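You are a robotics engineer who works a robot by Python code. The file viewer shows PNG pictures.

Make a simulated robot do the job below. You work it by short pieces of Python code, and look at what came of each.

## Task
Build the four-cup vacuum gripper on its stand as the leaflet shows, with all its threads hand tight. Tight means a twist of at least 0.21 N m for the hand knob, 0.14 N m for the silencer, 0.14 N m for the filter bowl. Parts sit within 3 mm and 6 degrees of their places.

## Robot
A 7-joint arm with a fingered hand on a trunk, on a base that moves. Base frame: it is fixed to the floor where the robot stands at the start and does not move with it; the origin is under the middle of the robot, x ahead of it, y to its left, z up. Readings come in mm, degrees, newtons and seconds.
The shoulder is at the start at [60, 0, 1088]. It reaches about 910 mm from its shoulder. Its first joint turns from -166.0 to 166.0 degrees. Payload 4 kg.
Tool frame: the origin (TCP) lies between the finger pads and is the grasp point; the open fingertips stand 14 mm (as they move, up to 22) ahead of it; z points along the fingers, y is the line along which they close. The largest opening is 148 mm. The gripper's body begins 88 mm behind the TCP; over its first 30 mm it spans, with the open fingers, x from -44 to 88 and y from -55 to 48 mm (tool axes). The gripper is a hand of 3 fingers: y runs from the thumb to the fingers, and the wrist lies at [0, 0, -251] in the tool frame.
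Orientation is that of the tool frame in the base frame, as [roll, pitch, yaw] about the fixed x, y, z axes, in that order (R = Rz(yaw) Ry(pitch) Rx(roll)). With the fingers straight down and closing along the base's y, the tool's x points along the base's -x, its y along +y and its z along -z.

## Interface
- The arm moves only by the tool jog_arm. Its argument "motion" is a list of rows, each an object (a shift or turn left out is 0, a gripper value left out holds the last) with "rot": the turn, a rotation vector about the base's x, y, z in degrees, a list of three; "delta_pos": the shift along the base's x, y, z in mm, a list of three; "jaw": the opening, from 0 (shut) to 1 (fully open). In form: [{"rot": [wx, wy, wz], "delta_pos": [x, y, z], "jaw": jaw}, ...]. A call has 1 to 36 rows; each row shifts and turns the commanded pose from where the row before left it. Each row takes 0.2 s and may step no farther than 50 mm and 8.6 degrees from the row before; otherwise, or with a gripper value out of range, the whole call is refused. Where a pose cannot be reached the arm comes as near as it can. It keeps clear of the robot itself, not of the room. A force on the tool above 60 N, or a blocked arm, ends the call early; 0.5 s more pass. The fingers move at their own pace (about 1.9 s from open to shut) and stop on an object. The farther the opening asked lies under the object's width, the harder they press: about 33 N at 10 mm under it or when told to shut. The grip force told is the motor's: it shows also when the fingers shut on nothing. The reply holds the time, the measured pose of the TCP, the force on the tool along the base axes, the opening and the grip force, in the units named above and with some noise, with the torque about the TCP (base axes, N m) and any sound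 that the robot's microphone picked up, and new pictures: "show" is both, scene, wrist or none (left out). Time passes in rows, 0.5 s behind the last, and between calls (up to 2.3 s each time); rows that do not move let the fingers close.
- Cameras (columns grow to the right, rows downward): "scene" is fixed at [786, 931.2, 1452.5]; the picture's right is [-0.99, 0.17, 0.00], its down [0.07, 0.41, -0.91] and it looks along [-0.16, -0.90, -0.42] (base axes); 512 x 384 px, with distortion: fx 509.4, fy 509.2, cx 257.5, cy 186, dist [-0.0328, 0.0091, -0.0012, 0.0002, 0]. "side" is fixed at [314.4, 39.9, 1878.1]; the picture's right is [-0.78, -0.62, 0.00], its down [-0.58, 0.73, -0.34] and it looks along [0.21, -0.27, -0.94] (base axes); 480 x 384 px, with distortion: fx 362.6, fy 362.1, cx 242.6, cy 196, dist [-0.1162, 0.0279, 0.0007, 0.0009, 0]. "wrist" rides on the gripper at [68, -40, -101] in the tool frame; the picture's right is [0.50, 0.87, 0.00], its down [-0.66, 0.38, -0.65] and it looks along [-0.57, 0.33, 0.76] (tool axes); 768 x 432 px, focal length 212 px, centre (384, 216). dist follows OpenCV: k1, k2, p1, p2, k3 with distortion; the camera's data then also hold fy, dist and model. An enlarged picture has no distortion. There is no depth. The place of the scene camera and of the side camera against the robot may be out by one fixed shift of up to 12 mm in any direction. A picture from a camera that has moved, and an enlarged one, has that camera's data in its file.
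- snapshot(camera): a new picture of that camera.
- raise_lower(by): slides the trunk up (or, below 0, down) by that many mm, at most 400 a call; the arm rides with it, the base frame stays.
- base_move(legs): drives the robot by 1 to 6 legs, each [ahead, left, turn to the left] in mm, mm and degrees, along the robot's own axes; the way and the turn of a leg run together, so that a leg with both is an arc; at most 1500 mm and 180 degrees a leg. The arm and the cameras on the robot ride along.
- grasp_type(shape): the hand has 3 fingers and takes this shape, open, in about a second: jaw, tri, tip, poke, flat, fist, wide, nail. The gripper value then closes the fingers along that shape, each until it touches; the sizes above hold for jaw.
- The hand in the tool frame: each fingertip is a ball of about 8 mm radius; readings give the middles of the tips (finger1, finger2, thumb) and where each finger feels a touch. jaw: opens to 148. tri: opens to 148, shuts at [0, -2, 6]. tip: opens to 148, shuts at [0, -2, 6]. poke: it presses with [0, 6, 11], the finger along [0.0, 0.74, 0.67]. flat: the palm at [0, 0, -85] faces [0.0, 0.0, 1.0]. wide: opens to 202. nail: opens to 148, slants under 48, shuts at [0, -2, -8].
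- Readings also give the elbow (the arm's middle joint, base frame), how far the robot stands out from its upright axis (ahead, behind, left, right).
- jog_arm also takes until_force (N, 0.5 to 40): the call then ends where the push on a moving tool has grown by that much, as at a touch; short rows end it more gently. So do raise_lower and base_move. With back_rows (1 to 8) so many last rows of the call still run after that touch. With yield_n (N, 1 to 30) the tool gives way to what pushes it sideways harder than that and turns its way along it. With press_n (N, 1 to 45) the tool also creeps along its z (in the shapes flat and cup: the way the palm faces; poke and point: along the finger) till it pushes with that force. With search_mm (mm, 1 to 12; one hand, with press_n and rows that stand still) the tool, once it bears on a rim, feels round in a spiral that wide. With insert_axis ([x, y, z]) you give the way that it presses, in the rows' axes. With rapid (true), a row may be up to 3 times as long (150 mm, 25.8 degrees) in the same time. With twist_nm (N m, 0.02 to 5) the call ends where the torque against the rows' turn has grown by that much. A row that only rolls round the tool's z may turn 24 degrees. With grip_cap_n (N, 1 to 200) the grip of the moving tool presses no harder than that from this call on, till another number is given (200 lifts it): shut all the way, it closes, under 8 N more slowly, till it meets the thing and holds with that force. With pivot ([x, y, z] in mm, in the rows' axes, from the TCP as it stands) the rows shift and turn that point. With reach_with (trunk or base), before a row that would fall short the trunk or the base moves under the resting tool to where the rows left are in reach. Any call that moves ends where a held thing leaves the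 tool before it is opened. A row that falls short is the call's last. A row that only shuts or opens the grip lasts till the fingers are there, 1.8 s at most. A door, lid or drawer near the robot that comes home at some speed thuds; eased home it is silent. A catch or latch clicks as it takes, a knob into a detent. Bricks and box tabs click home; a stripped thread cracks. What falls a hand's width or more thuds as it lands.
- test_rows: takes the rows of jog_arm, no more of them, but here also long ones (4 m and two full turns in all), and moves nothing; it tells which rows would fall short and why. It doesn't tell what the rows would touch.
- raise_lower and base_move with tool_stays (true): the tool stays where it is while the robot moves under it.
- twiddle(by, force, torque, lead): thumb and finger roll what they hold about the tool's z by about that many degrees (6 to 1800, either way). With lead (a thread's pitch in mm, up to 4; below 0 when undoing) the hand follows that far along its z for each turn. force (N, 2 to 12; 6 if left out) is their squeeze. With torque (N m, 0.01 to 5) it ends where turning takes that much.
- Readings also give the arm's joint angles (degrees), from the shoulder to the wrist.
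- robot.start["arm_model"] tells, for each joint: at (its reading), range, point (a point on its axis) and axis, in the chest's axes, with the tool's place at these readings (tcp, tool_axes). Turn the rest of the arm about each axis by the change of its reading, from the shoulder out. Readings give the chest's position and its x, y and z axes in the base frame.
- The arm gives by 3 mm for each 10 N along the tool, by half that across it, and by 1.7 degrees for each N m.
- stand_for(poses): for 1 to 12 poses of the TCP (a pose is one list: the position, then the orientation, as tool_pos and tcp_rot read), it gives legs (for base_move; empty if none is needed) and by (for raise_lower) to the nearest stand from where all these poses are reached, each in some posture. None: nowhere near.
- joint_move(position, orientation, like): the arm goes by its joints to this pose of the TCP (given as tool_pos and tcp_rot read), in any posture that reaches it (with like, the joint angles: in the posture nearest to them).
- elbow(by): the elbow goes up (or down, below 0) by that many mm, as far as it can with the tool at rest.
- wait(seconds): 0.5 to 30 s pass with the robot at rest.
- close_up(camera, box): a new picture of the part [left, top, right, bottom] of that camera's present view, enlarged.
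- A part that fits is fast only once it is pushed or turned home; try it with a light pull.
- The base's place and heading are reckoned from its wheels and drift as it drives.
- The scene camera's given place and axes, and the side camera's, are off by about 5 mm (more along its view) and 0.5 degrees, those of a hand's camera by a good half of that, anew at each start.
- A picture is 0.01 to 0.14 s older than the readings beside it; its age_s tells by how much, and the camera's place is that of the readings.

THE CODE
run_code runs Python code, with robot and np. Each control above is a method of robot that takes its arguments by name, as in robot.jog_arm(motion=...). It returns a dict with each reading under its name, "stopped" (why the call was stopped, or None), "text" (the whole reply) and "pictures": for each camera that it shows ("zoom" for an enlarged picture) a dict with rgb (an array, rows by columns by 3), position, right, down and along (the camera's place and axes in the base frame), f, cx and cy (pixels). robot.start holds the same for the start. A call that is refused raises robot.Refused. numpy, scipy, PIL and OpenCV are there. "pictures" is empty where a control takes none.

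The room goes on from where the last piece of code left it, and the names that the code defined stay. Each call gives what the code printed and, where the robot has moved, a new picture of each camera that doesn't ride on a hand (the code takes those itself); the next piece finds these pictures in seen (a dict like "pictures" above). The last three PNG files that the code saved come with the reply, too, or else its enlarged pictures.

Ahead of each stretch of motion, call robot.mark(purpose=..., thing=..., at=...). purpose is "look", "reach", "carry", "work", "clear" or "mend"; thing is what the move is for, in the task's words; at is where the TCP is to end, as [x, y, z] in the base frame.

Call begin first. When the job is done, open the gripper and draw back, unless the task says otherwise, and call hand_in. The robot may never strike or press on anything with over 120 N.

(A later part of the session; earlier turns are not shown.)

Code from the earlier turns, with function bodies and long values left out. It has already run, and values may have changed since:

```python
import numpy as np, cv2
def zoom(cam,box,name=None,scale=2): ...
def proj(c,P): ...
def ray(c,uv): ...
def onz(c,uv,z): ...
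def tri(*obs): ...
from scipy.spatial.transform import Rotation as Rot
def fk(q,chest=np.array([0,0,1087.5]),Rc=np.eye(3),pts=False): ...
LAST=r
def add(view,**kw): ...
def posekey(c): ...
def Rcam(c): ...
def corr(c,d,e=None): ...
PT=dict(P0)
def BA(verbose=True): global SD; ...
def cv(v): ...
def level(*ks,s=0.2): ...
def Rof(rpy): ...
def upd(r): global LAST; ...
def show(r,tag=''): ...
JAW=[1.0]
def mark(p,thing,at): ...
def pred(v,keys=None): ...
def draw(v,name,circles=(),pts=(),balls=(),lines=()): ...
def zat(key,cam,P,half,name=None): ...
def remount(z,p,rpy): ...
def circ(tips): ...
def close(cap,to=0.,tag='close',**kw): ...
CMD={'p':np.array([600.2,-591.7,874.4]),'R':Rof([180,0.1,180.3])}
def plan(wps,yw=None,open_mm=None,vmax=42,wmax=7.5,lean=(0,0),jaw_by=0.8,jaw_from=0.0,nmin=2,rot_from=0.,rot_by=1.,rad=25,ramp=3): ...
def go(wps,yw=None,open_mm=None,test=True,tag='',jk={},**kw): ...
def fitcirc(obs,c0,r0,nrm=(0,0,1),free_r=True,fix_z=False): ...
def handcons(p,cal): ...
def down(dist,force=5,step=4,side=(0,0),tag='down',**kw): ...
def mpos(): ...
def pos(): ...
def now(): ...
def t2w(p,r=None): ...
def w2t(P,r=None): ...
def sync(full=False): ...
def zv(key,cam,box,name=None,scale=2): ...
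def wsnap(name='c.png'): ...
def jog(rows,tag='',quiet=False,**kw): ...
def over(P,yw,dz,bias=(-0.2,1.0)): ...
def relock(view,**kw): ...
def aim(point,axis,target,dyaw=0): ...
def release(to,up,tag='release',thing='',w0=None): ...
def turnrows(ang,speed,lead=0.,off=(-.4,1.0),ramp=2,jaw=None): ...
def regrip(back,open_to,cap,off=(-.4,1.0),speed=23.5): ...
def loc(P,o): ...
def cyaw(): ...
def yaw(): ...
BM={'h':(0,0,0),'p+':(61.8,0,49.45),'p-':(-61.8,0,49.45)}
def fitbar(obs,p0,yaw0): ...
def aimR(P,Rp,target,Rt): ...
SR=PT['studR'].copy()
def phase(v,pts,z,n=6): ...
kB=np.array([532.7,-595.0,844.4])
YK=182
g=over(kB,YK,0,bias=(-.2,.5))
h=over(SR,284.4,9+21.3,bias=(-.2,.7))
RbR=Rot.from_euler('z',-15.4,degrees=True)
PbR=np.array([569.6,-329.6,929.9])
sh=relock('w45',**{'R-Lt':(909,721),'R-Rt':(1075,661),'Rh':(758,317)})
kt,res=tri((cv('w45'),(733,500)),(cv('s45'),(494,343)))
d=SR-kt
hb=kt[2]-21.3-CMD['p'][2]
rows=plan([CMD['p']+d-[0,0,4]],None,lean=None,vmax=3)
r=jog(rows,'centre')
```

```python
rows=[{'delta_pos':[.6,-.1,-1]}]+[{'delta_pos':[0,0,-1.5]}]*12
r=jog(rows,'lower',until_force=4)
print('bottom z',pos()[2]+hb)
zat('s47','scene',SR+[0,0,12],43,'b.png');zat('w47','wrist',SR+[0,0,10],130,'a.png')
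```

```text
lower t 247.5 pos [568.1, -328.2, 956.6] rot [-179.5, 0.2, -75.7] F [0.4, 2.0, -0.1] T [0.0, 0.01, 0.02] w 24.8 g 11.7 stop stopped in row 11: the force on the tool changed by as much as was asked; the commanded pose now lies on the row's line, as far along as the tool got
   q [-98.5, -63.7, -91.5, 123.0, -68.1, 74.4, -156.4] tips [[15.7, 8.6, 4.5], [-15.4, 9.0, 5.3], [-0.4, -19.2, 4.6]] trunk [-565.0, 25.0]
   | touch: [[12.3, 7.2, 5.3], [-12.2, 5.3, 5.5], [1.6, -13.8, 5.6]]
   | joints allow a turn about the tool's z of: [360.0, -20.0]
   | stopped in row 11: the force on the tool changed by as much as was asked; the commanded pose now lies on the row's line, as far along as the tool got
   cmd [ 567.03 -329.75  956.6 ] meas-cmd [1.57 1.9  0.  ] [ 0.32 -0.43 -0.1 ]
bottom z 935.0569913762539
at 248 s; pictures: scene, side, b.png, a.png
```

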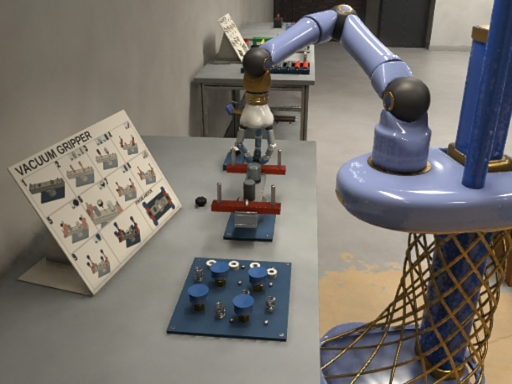

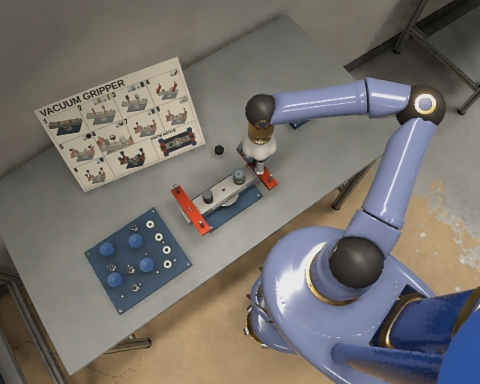

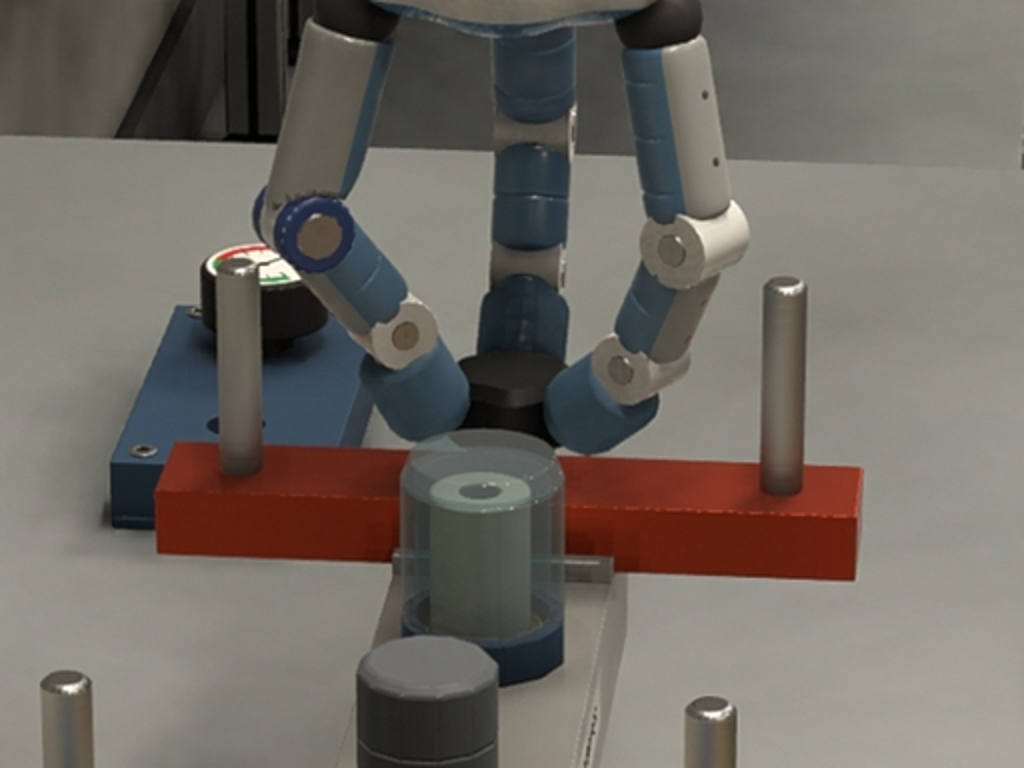

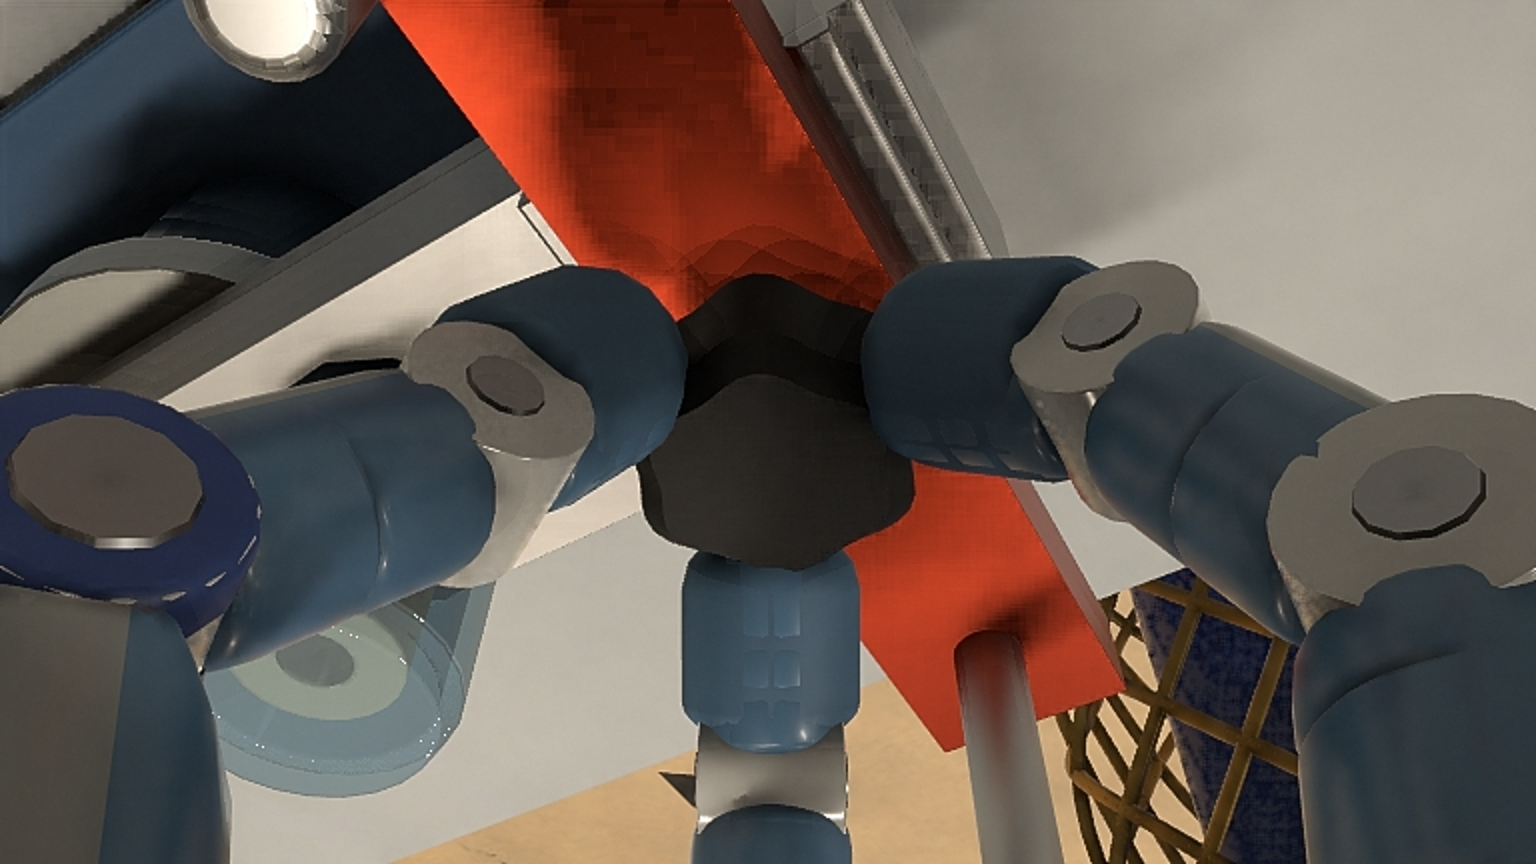

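```python
def onplane(v,uv,p0,nrm):
    c=cv(v);d=ray(c,uv);return c['position']+d*((p0-c['position'])@nrm)/(d@nrm)
O=np.array([SR[0],SR[1],0]);a=np.radians(yaw()+90);er=np.array([np.cos(a),np.sin(a),0]);es=np.array([-er[1],er[0],0])
for nm,uv,h_ in [('PIP pin',(318,236),10.5),('PIP low',(316,273),10.5),('PIP out',(277,236),10.5),('DIP pin',(405,335),8.8),('mid under1',(285,268),0),('mid under2',(355,335),0),('distal back',(360,372),0),('lowest',(418,441),0)]:
    P=onplane('s47',uv,O+es*h_,es);print(nm,'r',(P-O)@er,'z',P[2])
for nm,uv,h_ in [('PIP pin',(105,481),-10.5),('DIP pin',(505,385),-8.8)]:
    P=onplane('w47',uv,O+es*h_,es);print(nm,'r',(P-O)@er,'z',P[2])
a=np.radians(yaw()+90+120);er=np.array([np.cos(a),np.sin(a),0]);es=np.array([-er[1],er[0],0])
for nm,uv,h_ in [('f PIP pin',(672,249),-9.4),('f DIP pin',(620,369),-8.8)]:
    P=onplane('s47',uv,O+es*h_,es);print(nm,'r',(P-O)@er,'z',P[2])
print(PT['Rp+'],pos())
```

```text
PIP pin r 50.93435576962592 z 999.7497153258716
PIP low r 51.53748651286114 z 991.2339783996783
PIP out r 60.5758743456829 z 1001.1840646216092
DIP pin r 29.755312472547864 z 972.711345265199
mid under1 r 54.63680377237971 z 989.3281231731984
mid under2 r 38.128260683719354 z 970.9526652664955
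distal back r 37.02892958038654 z 961.9416910957218
lowest r 23.06353288319399 z 943.0306519546452
PIP pin r 48.929194800464096 z 1002.1104957280261
DIP pin r 28.804135380652244 z 975.2179700464587
f PIP pin r 50.099450069299635 z 999.1220227692279
f DIP pin r 36.10885530578151 z 967.7589895438757
[ 629.18 -346.01  979.35] [ 567.5  -329.18  956.6 ]
at 248 s; pictures: none, as the robot has not moved
```

```python
mark('work','hand knob',CMD['p']-[0,0,1.2])
r=jog(turnrows(300,22,1.4,off=(.2,.3)),'stroke1',twist_nm=0.15)
zat('s48','scene',SR+[0,0,12],43,'b.png');zat('w48','wrist',SR+[0,0,10],130,'a.png')
```

```text
stroke1 t 251.2 pos [568.1, -329.7, 955.3] rot [-179.9, 0.0, -16.0] F [2.4, -0.6, 1.4] T [0.0, 0.01, 0.04] w 24.1 g 11.7 stop None
   q [-116.2, -27.9, -127.4, 123.0, -32.4, 43.9, 115.8] tips [[16.7, 9.3, 4.6], [-15.4, 9.0, 5.3], [-0.4, -19.2, 4.6]] trunk [-565.0, 25.0]
   | touch: [[11.7, 7.1, 5.7], [-11.3, 6.5, 5.4], [1.2, -14.6, 5.1]]
   | joints allow a turn about the tool's z of: [70.0, -320.0]
   cmd [ 566.68 -329.67  955.43] meas-cmd [ 1.92  0.32 -0.13] [ 0.1  -0.03 -0.4 ]
at 251 s; pictures: scene, side, b.png, a.png
```

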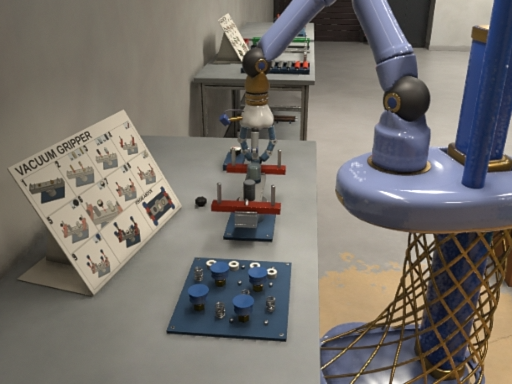

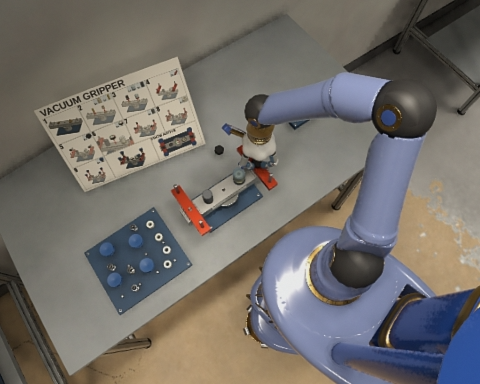

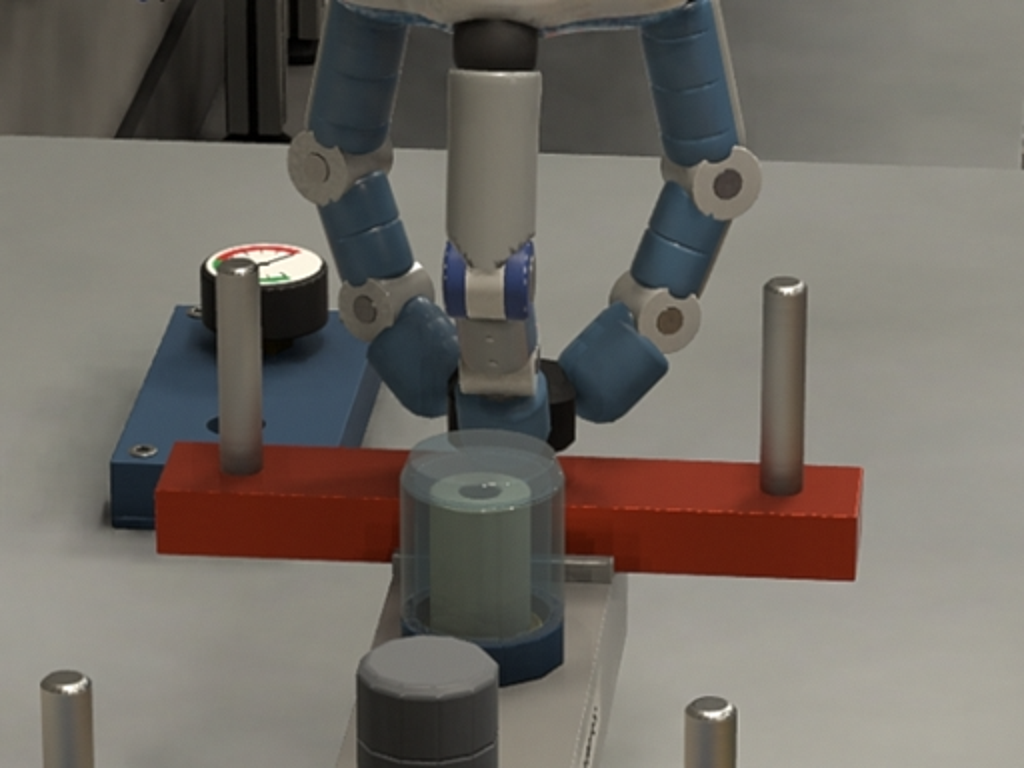

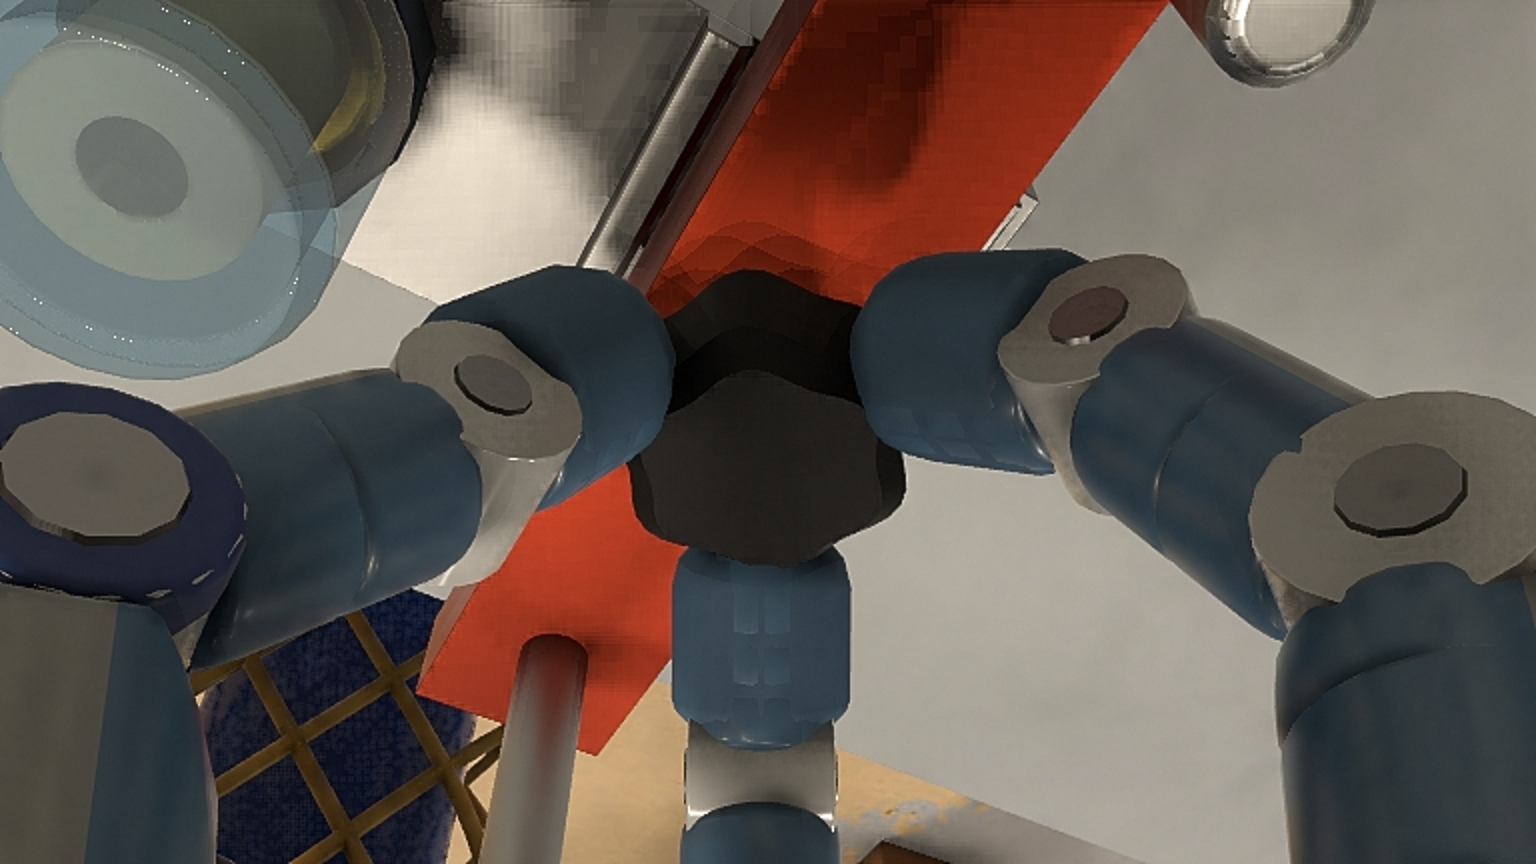

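```python
def regrip_up(back,open_to,cap,up=12,off=(.2,.3),dz=0):
    tr=turnrows(-back,23.5,0,off,ramp=2)
    tr[0]['delta_pos'][2]+=up-8;tr[-1]['delta_pos'][2]-=up-8
    rows=[{'jaw':float(open_to/148)},{'delta_pos':[0,0,8]}]+tr+[{'delta_pos':[0,0,-8+dz]},{'jaw':0.},{'jaw':0.}]
    r=jog(rows,quiet=True,grip_cap_n=cap)
    print('regrip pos',r['tool_pos'],'w',r['width'],'g',r['grasp_force'],'F',r['ft_force'],'T',r['wrist_torque'],'circle',circ(r['fingertips']),r['stopped']);return r
mark('work','hand knob',CMD['p']-[0,0,2.3])
for i in range(2):
    regrip_up(300,33,10)
    zat('s49','scene',SR+[0,0,12],43,'c.png')
    r=jog(turnrows(300,22,1.3,off=(.2,.3)),'stroke',twist_nm=0.15)
    if r['stopped']:break
zat('s50','scene',SR+[0,0,12],43,'b.png');zat('w50','wrist',SR+[0,0,10],130,'a.png')
```

```text
regrip pos [568.4, -330.1, 954.8] w 23.9 g 8.1 F [0.6, -0.2, -0.1] T [0.0, 0.05, 0.03] circle (array([-0.12, -0.79]), np.float64(19.01045965707133)) None
stroke t 261.1 pos [568.4, -329.9, 953.7] rot [-179.8, 0.1, -15.9] F [2.8, -1.1, 0.4] T [0.0, -0.03, 0.03] w 22.8 g 9.6 stop None
   q [-116.3, -28.2, -127.6, 122.9, -32.5, 43.7, 115.7] tips [[15.9, 9.9, 5.8], [-16.1, 9.7, 4.3], [-0.1, -18.7, 6.8]] trunk [-565.0, 25.0]
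   | touch: [[11.6, 8.0, 6.0], [-11.9, 6.3, 5.7], [-0.1, -14.4, 6.1]]
   | joints allow a turn about the tool's z of: [70.0, -320.0]
   cmd [ 566.68 -329.67  954.35] meas-cmd [ 2.22  0.12 -0.65] [ 0.22  0.04 -0.3 ]
regrip pos [568.0, -330.3, 952.8] w 22.1 g 7.9 F [0.4, 0.1, 0.2] T [-0.01, -0.04, 0.03] circle (array([-1.33, -0.65]), np.float64(19.30995856418305)) None
stroke t 271.0 pos [568.2, -328.9, 951.2] rot [-179.8, 0.1, -16.0] F [4.5, -0.5, 0.0] T [0.01, -0.06, -0.02] w 22.1 g 10.6 stop None
   q [-116.7, -28.4, -128.1, 122.9, -32.7, 43.5, 115.7] tips [[15.1, 9.5, 6.2], [-15.5, 9.3, 4.6], [0.1, -18.6, 6.5]] trunk [-565.0, 25.0]
   | touch: [[10.5, 6.9, 5.9], [-12.1, 6.0, 4.1], [-0.1, -13.6, 5.8]]
   | joints allow a turn about the tool's z of: [70.0, -320.0]
   cmd [ 566.68 -329.67  953.27] meas-cmd [ 2.02  1.12 -2.07] [ 0.22  0.04 -0.4 ]
at 271 s; pictures: scene, side, c.png, b.png, a.png
```

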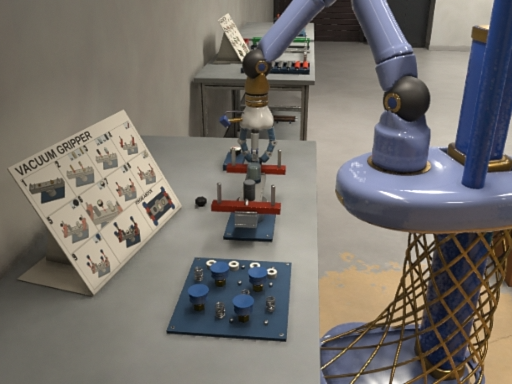

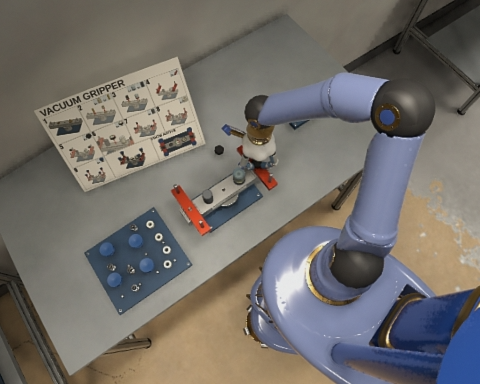

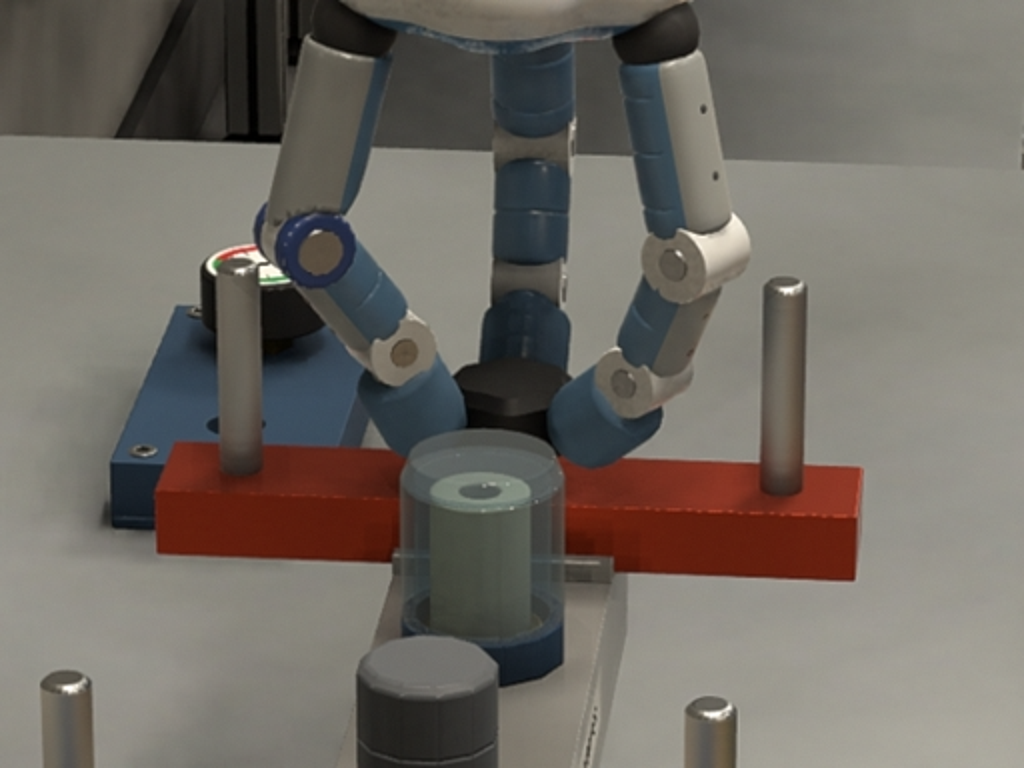

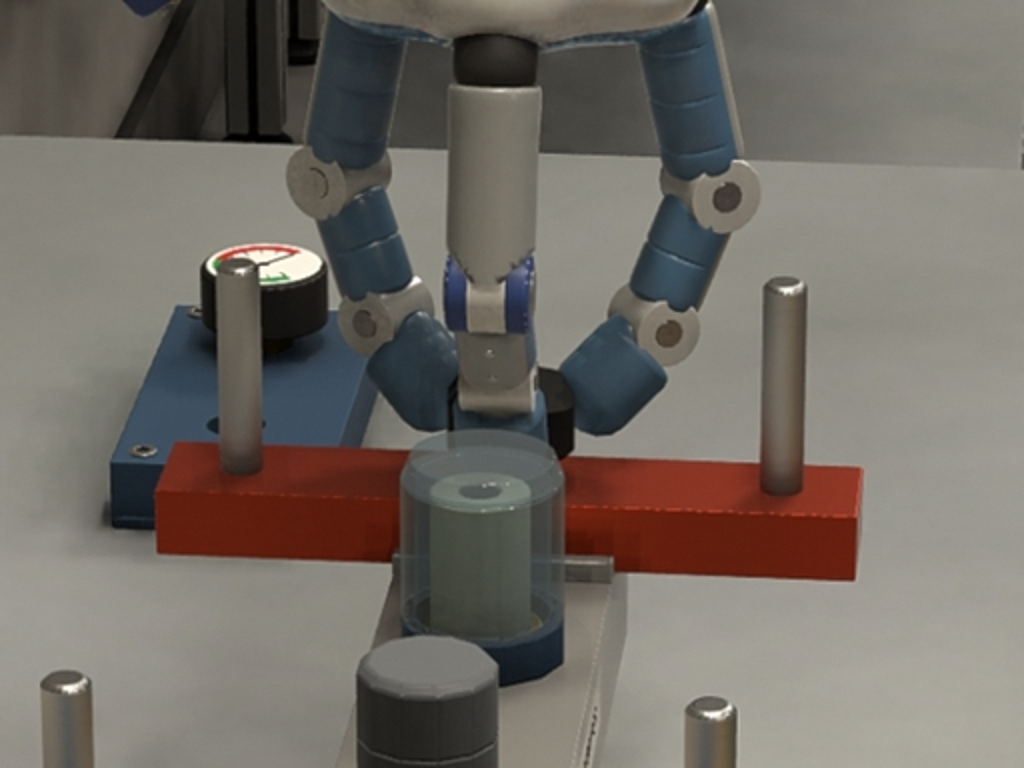

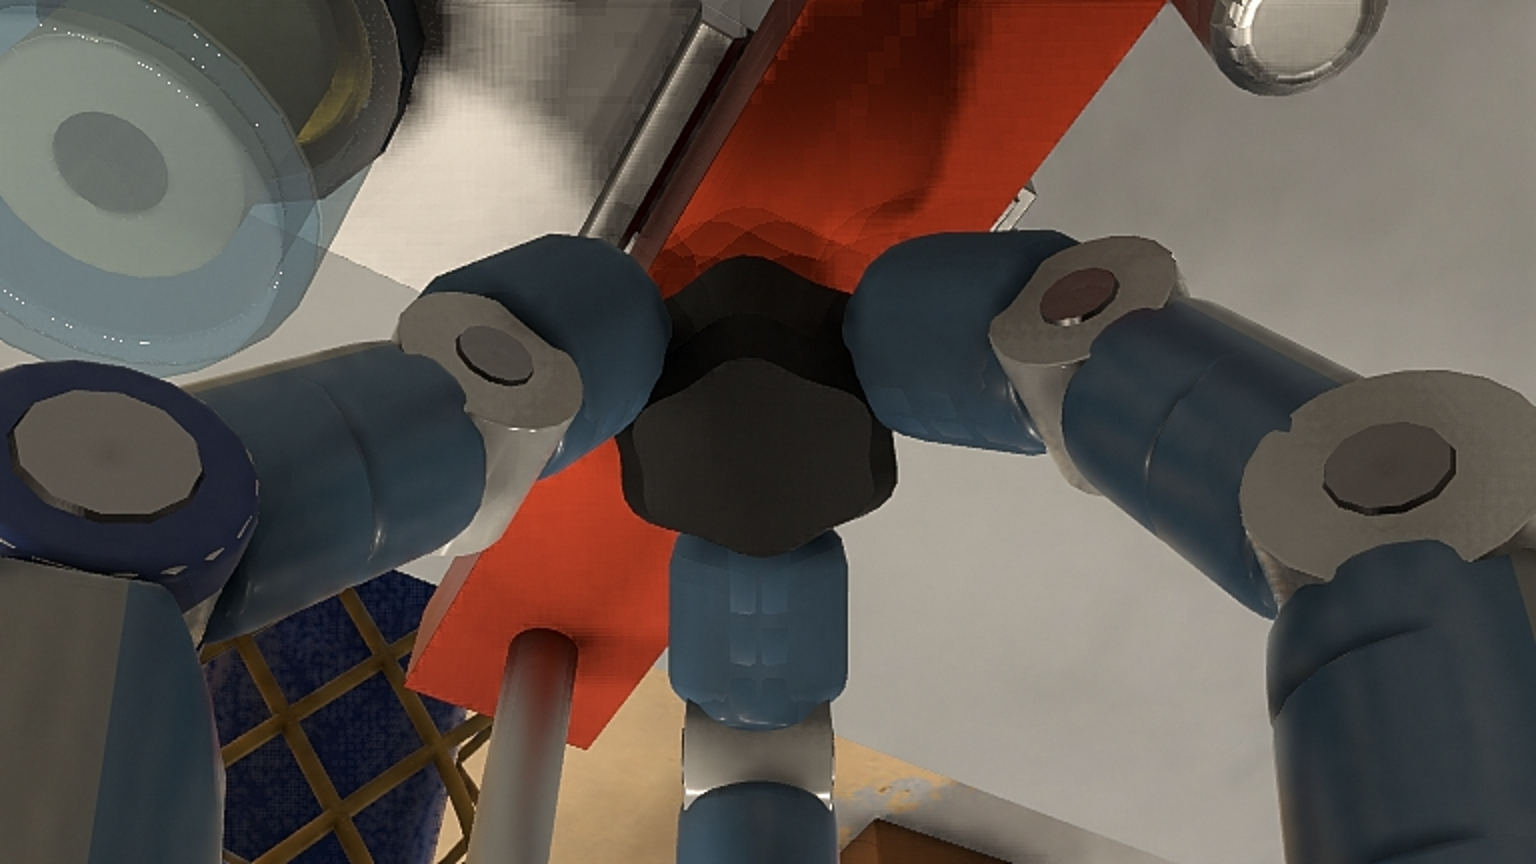

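```python
mark('work','hand knob',CMD['p']-[0,0,1])
def regrip_up(back,open_to,cap,up=12,off=(.2,.3),dz=0,dxy=(0,0)):
    tr=turnrows(-back,23.5,0,off,ramp=2)
    tr[0]['delta_pos'][2]+=up-8;tr[-1]['delta_pos'][2]-=up-8
    rows=[{'jaw':float(open_to/148)},{'delta_pos':[float(dxy[0]),float(dxy[1]),8]}]+tr+[{'delta_pos':[0,0,-8+dz]},{'jaw':0.},{'jaw':0.}]
    r=jog(rows,quiet=True,grip_cap_n=cap)
    print('regrip pos',r['tool_pos'],'w',r['width'],'g',r['grasp_force'],'F',r['ft_force'],'T',r['wrist_torque'],'circle',circ(r['fingertips']),r['stopped']);return r
regrip_up(300,33,11,dz=1.3,dxy=(.6,-.1))
zat('s51','scene',SR+[0,0,12],43,'c.png')
y0=yaw()
r=jog(turnrows(300,16,1.25,off=(.2,.3)),'stroke',twist_nm=0.14);print(y0-yaw())
zat('s52','scene',SR+[0,0,12],43,'b.png');zat('w52','wrist',SR+[0,0,10],130,'a.png')
```

```text
regrip pos [569.0, -328.8, 953.2] w 21.6 g 8.0 F [1.9, 0.7, 0.5] T [0.0, -0.02, 0.02] circle (array([0.34, 0.35]), np.float64(18.95394981843448)) None
stroke t 281.5 pos [569.1, -330.9, 952.4] rot [-179.6, 0.0, -15.7] F [-0.1, 1.5, 0.6] T [-0.01, 0.01, 0.05] w 22.4 g 11.1 stop None
   q [-116.9, -28.4, -128.4, 122.9, -32.2, 43.3, 115.0] tips [[16.7, 8.8, 5.3], [-15.8, 9.8, 4.6], [0.1, -18.6, 6.5]] trunk [-565.0, 25.0]
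   | touch: [[12.2, 6.9, 4.6], [-11.8, 6.0, 5.0], [-0.1, -13.5, 5.9]]
   | joints allow a turn about the tool's z of: [70.0, -320.0]
   cmd [ 567.28 -329.77  953.52] meas-cmd [ 2.32 -0.78 -1.12] [ 0.39 -0.11 -0.1 ]
300.0
at 281 s; pictures: scene, side, c.png, b.png, a.png
```

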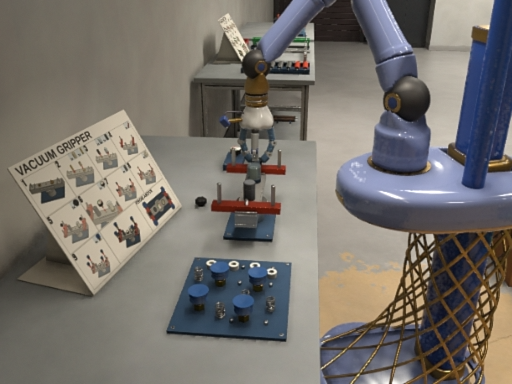

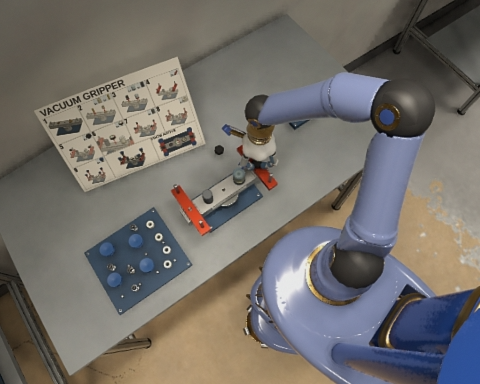

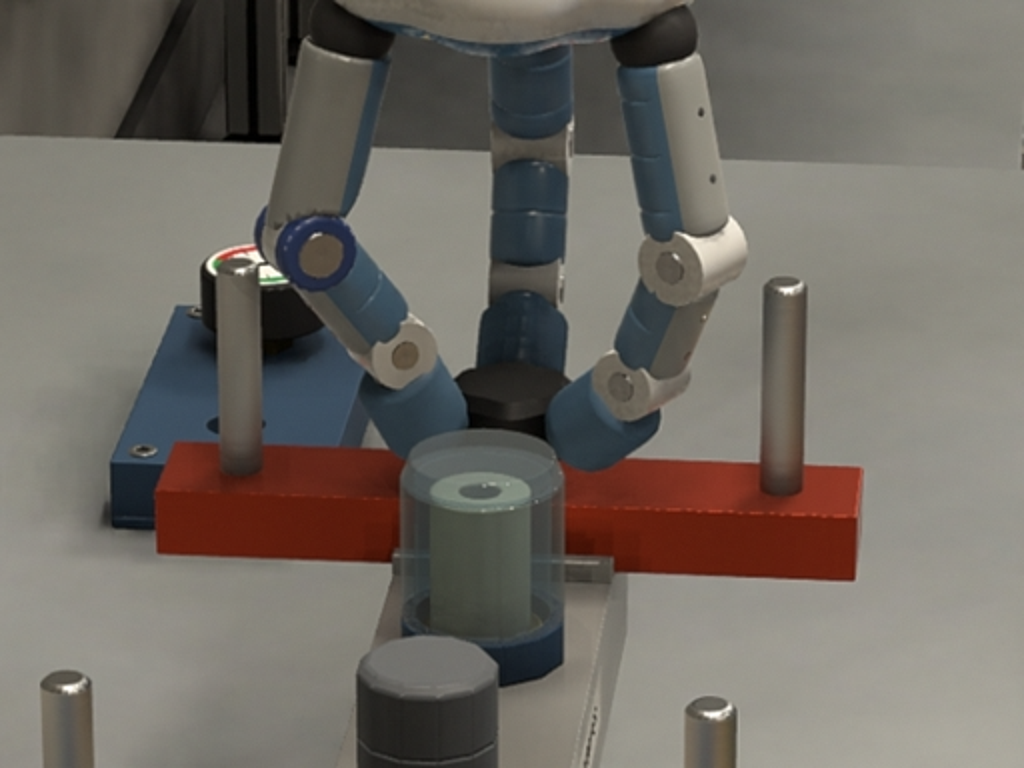

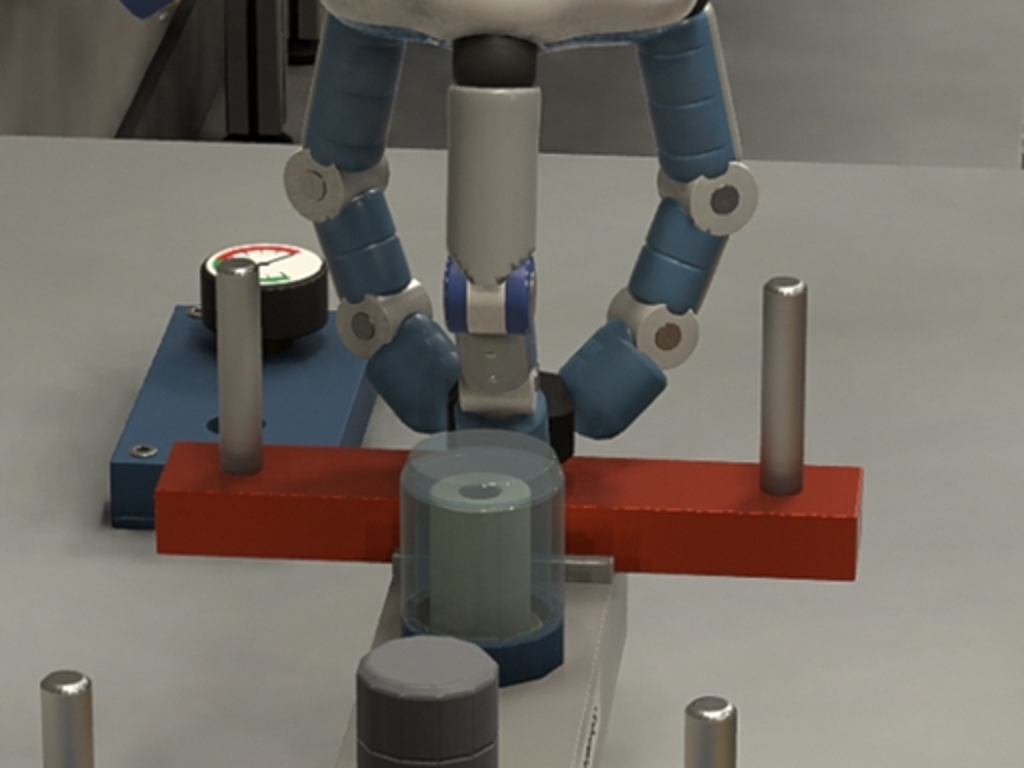

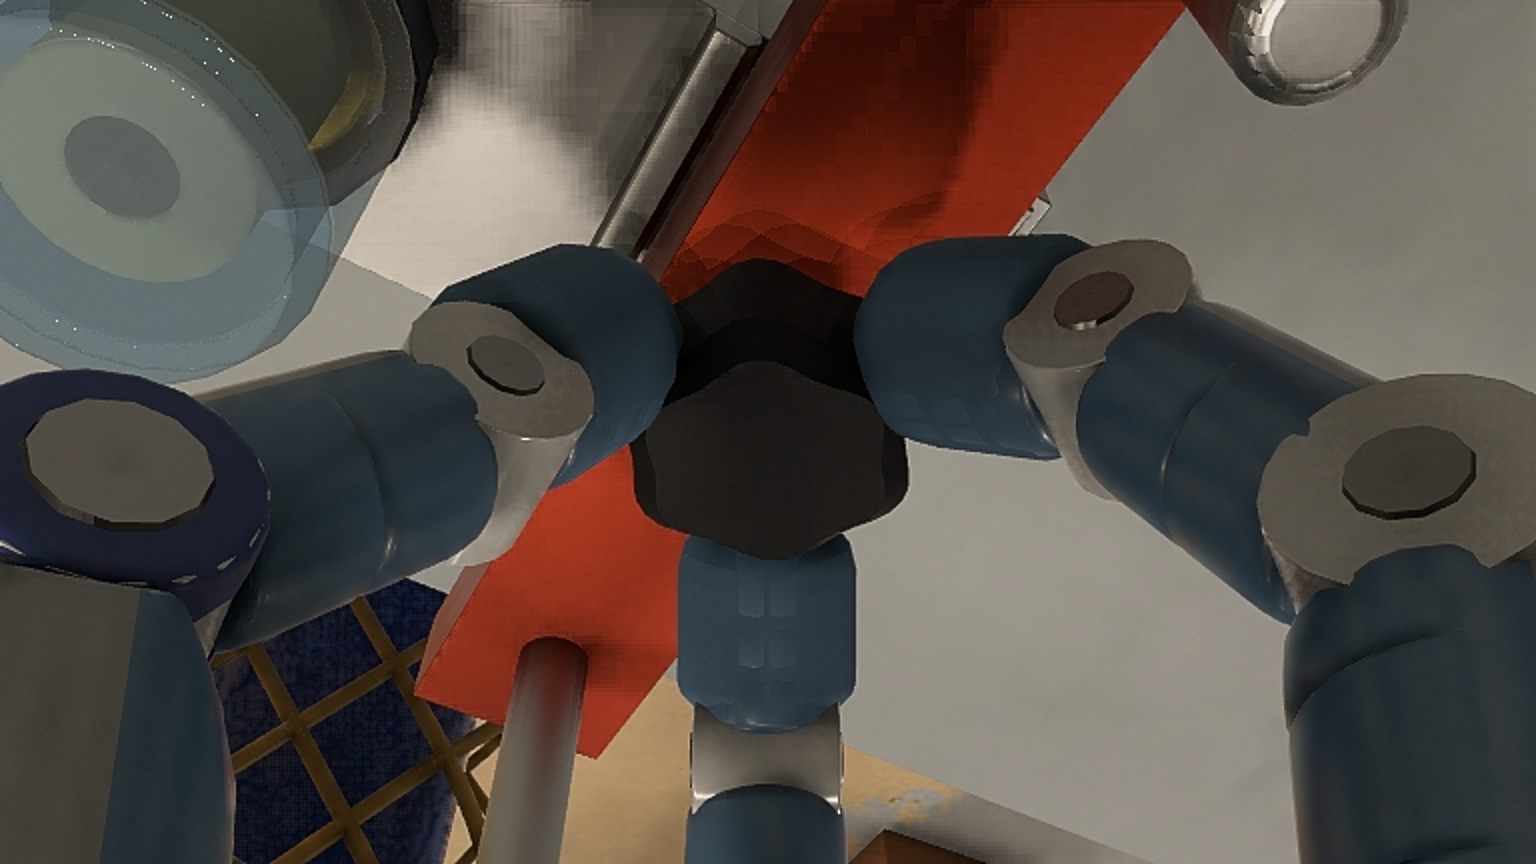

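```python
mark('work','hand knob',CMD['p']-[0,0,1])
regrip_up(300,33,22)
y0=yaw()
rows=turnrows(195,16,1.25,off=(.2,.3),ramp=1)+turnrows(105,5,1.25,off=(.2,.3),ramp=0);print(len(rows))
r=jog(rows,'tighten',twist_nm=0.26);print(y0-yaw())
zat('s53','scene',SR+[0,0,12],43,'b.png');zat('w53','wrist',SR+[0,0,10],130,'a.png')
```

```text
regrip pos [568.7, -329.4, 949.9] w 23.9 g 22.1 F [0.7, -0.2, 0.0] T [0.0, 0.02, 0.03] circle (array([-0.66, -0.43]), np.float64(18.274923927561858)) None
35
tighten t 295.2 pos [568.1, -330.4, 948.1] rot [-179.6, -0.1, -14.9] F [1.3, -0.3, 0.5] T [0.01, -0.04, 0.26] w 24.7 g 21.7 stop None
   q [-116.6, -28.6, -128.0, 123.3, -33.1, 43.0, 115.0] tips [[16.6, 7.2, 4.8], [-13.6, 9.7, 5.0], [-0.3, -18.7, 5.2]] trunk [-565.0, 25.0]
   | touch: [[12.6, 6.0, 5.2], [-10.9, 7.2, 4.8], [1.4, -14.4, 4.7]]
   | joints allow a turn about the tool's z of: [70.0, -320.0]
   cmd [ 567.05 -330.88  952.48] meas-cmd [ 1.55  0.83 -4.38] [ 0.36 -0.2   0.7 ]
299.2
at 295 s; pictures: scene, side, b.png, a.png
```

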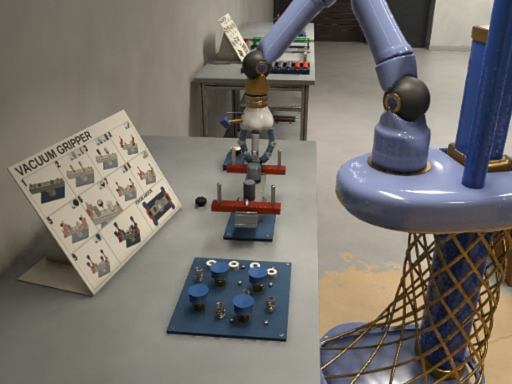

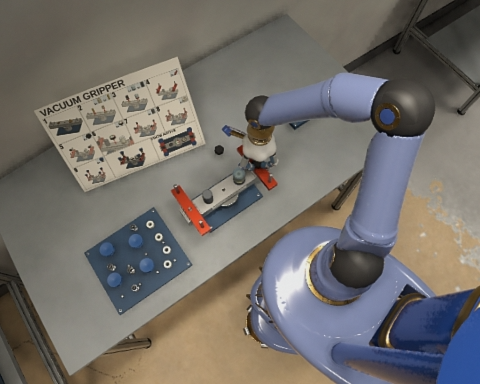

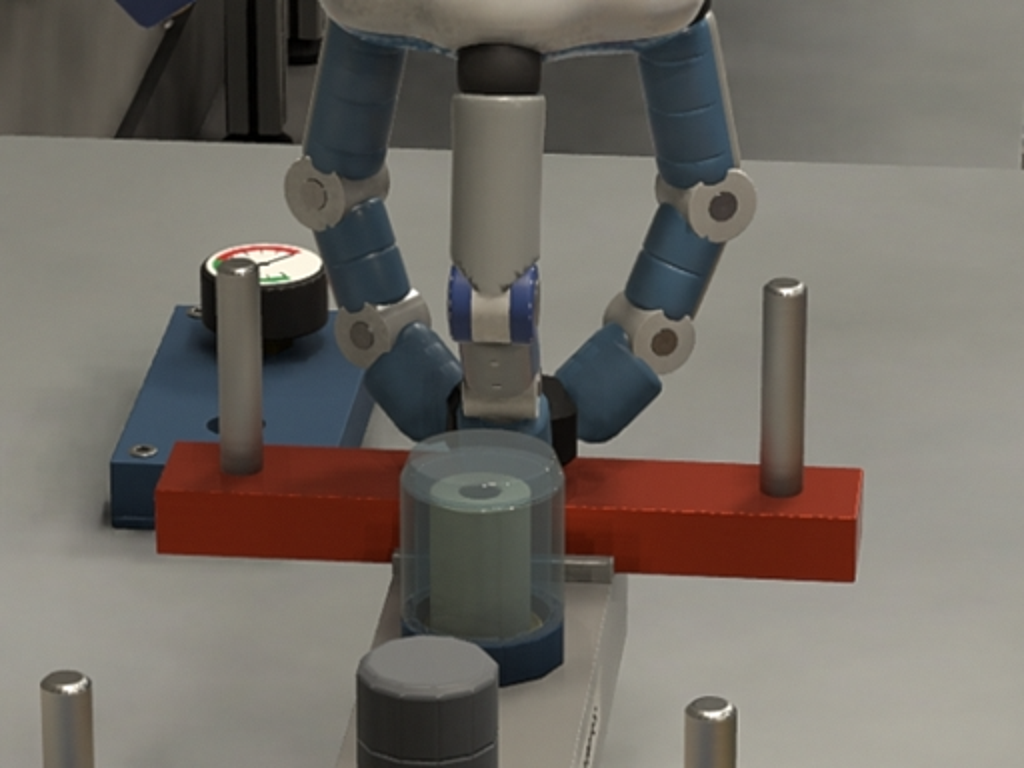

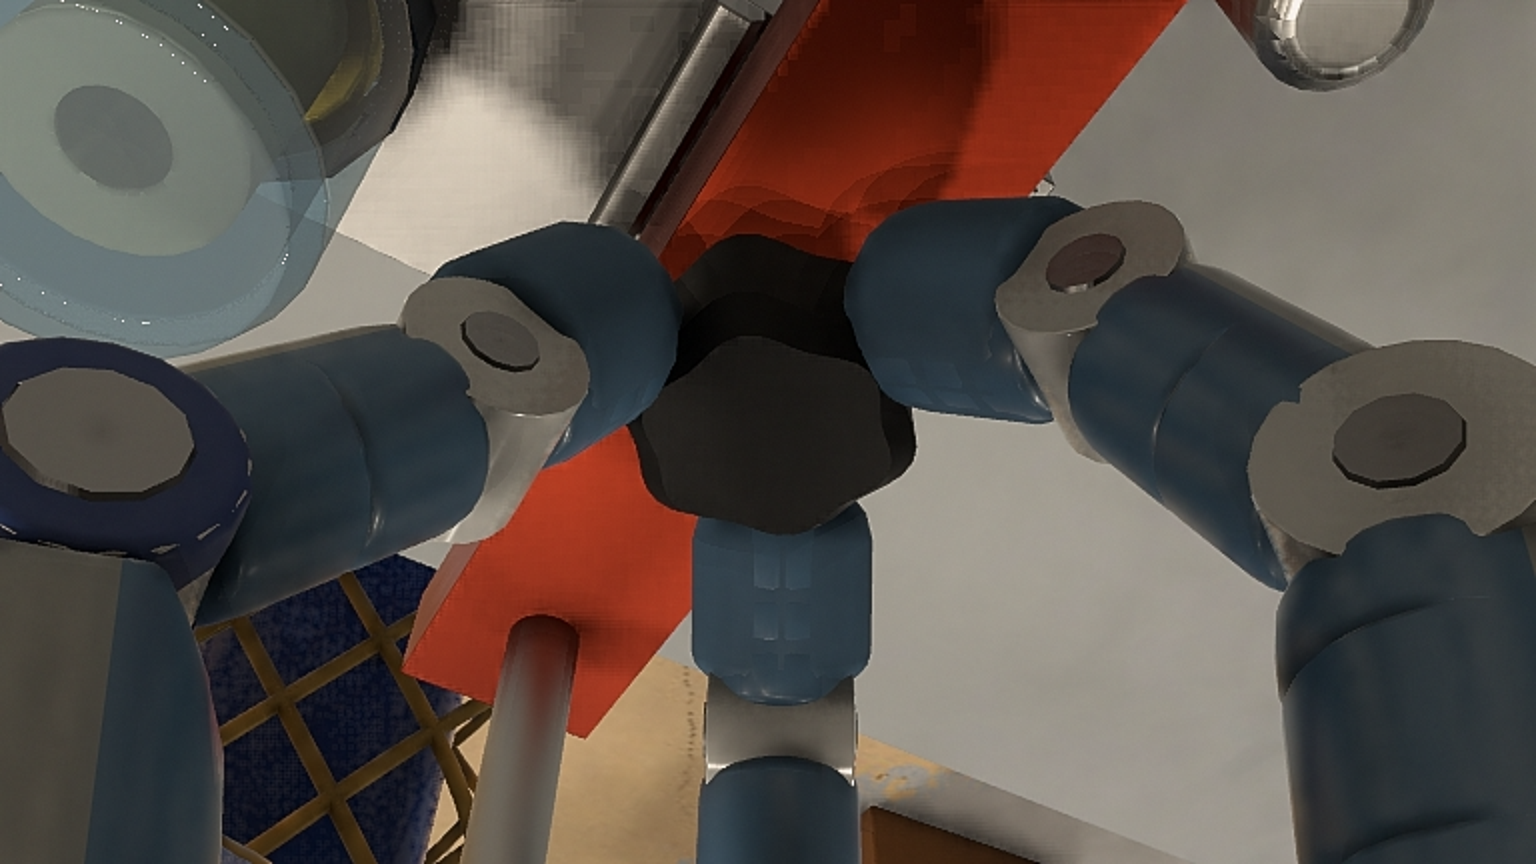

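```python
y0=yaw();mark('work','hand knob',pos())
r=jog(turnrows(10,2,1.25,off=(.2,.3),ramp=0),'snug',twist_nm=0.06);print(y0-yaw())
```

```text
snug t 296.6 pos [568.2, -330.6, 947.8] rot [-179.6, -0.2, -20.2] F [1.9, 0.0, 0.2] T [-0.01, -0.03, 0.35] w 24.7 g 21.9 stop stopped in row 4: the torque grew by the amount asked; the commanded pose is now the measured one
   q [-115.2, -29.5, -126.4, 123.3, -34.6, 43.4, 121.5] tips [[17.2, 7.3, 5.3], [-15.7, 9.0, 5.0], [-0.3, -18.7, 5.2]] trunk [-565.0, 25.0]
   | touch: [[12.2, 6.1, 5.0], [-11.0, 5.7, 5.1], [0.7, -14.4, 5.0]]
   | joints allow a turn about the tool's z of: [60.0, -320.0]
   | stopped in row 4: the torque grew by the amount asked; the commanded pose is now the measured one
   cmd [ 567.11 -330.87  947.8 ] meas-cmd [1.59 0.62 0.  ] [0. 0. 0.]
5.300000000000001
at 297 s; pictures: scene, side
```

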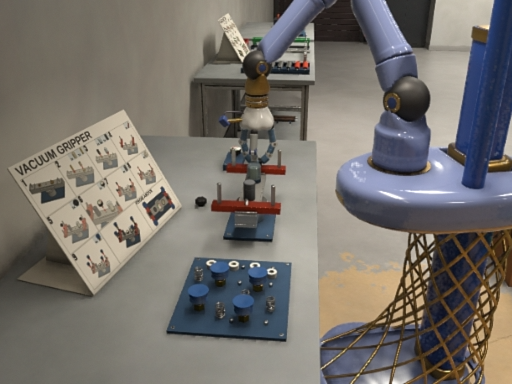

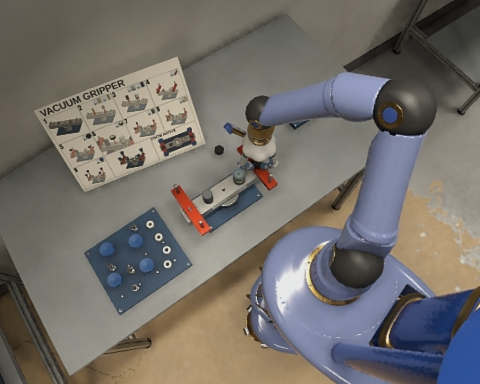

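```python
sync(True);JAW[0]=24/148
mark('clear','hand knob',CMD['p']+[0,0,55])
r=jog([{'jaw':32/148},{'delta_pos':[0,0,8]},{'delta_pos':[0,0,18]},{'delta_pos':[0,0,20]},{'delta_pos':[0,0,10]}],'release')
zat('s54','scene',SR+[0,0,5],43,'c.png')
kA=np.array([723.3,-334.6,844.5]);YK=125
h=over(kA,YK,26,bias=(.2,.3))
mark('reach','second hand knob',h)
r=go([[640,-332,1012],[715,-334,990],h],YK,40,rot_by=.85,wmax=8.3,rad=40)
zat('w55','wrist',kA,150);draw('w55','a.png',circles=[(kA,13.4)])
zat('s55','scene',kA,43);draw('s55','b.png',circles=[(kA,13.4)],pts=[t2w(t) for t in LAST['fingertips']])
```

```text
release t 298.6 pos [567.9, -331.4, 1004.8] rot [-179.6, -0.1, -21.0] F [-0.1, 0.4, -0.9] T [0.0, -0.01, 0.02] w 31.7 g 0.1 stop None
   q [-107.9, -23.3, -118.5, 120.4, -26.2, 50.8, 115.1] tips [[21.7, 11.0, 5.8], [-20.7, 12.2, 5.5], [0.1, -23.1, 5.7]] trunk [-565.0, 25.0]
   | joints allow a turn about the tool's z of: [70.0, -320.0]
   cmd [ 568.7  -330.25 1003.8 ] meas-cmd [-0.3 -0.8  1. ] [ 0.04  0.09 -0.8 ]
 t 303.8 pos [721.5, -333.5, 872.2] rot [-179.9, -0.2, 124.4] F [-0.6, -0.6, -0.3] T [0.0, -0.02, -0.01] w 38.8 g 0.1 stop None
   q [-126.8, -70.0, -113.7, 89.0, -67.8, 68.3, -7.4] tips [[23.7, 14.2, 5.9], [-24.8, 14.3, 6.5], [-0.4, -27.7, 6.3]] trunk [-565.0, 25.0]
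   | joints allow a turn about the tool's z of: [190.0, -160.0]
   cmd [ 723.17 -334.94  870.5 ] meas-cmd [-1.17  1.79  1.7 ] [ 0.11  0.2  -0.6 ]
at 304 s; pictures: scene, side, c.png, a.png, b.png
```

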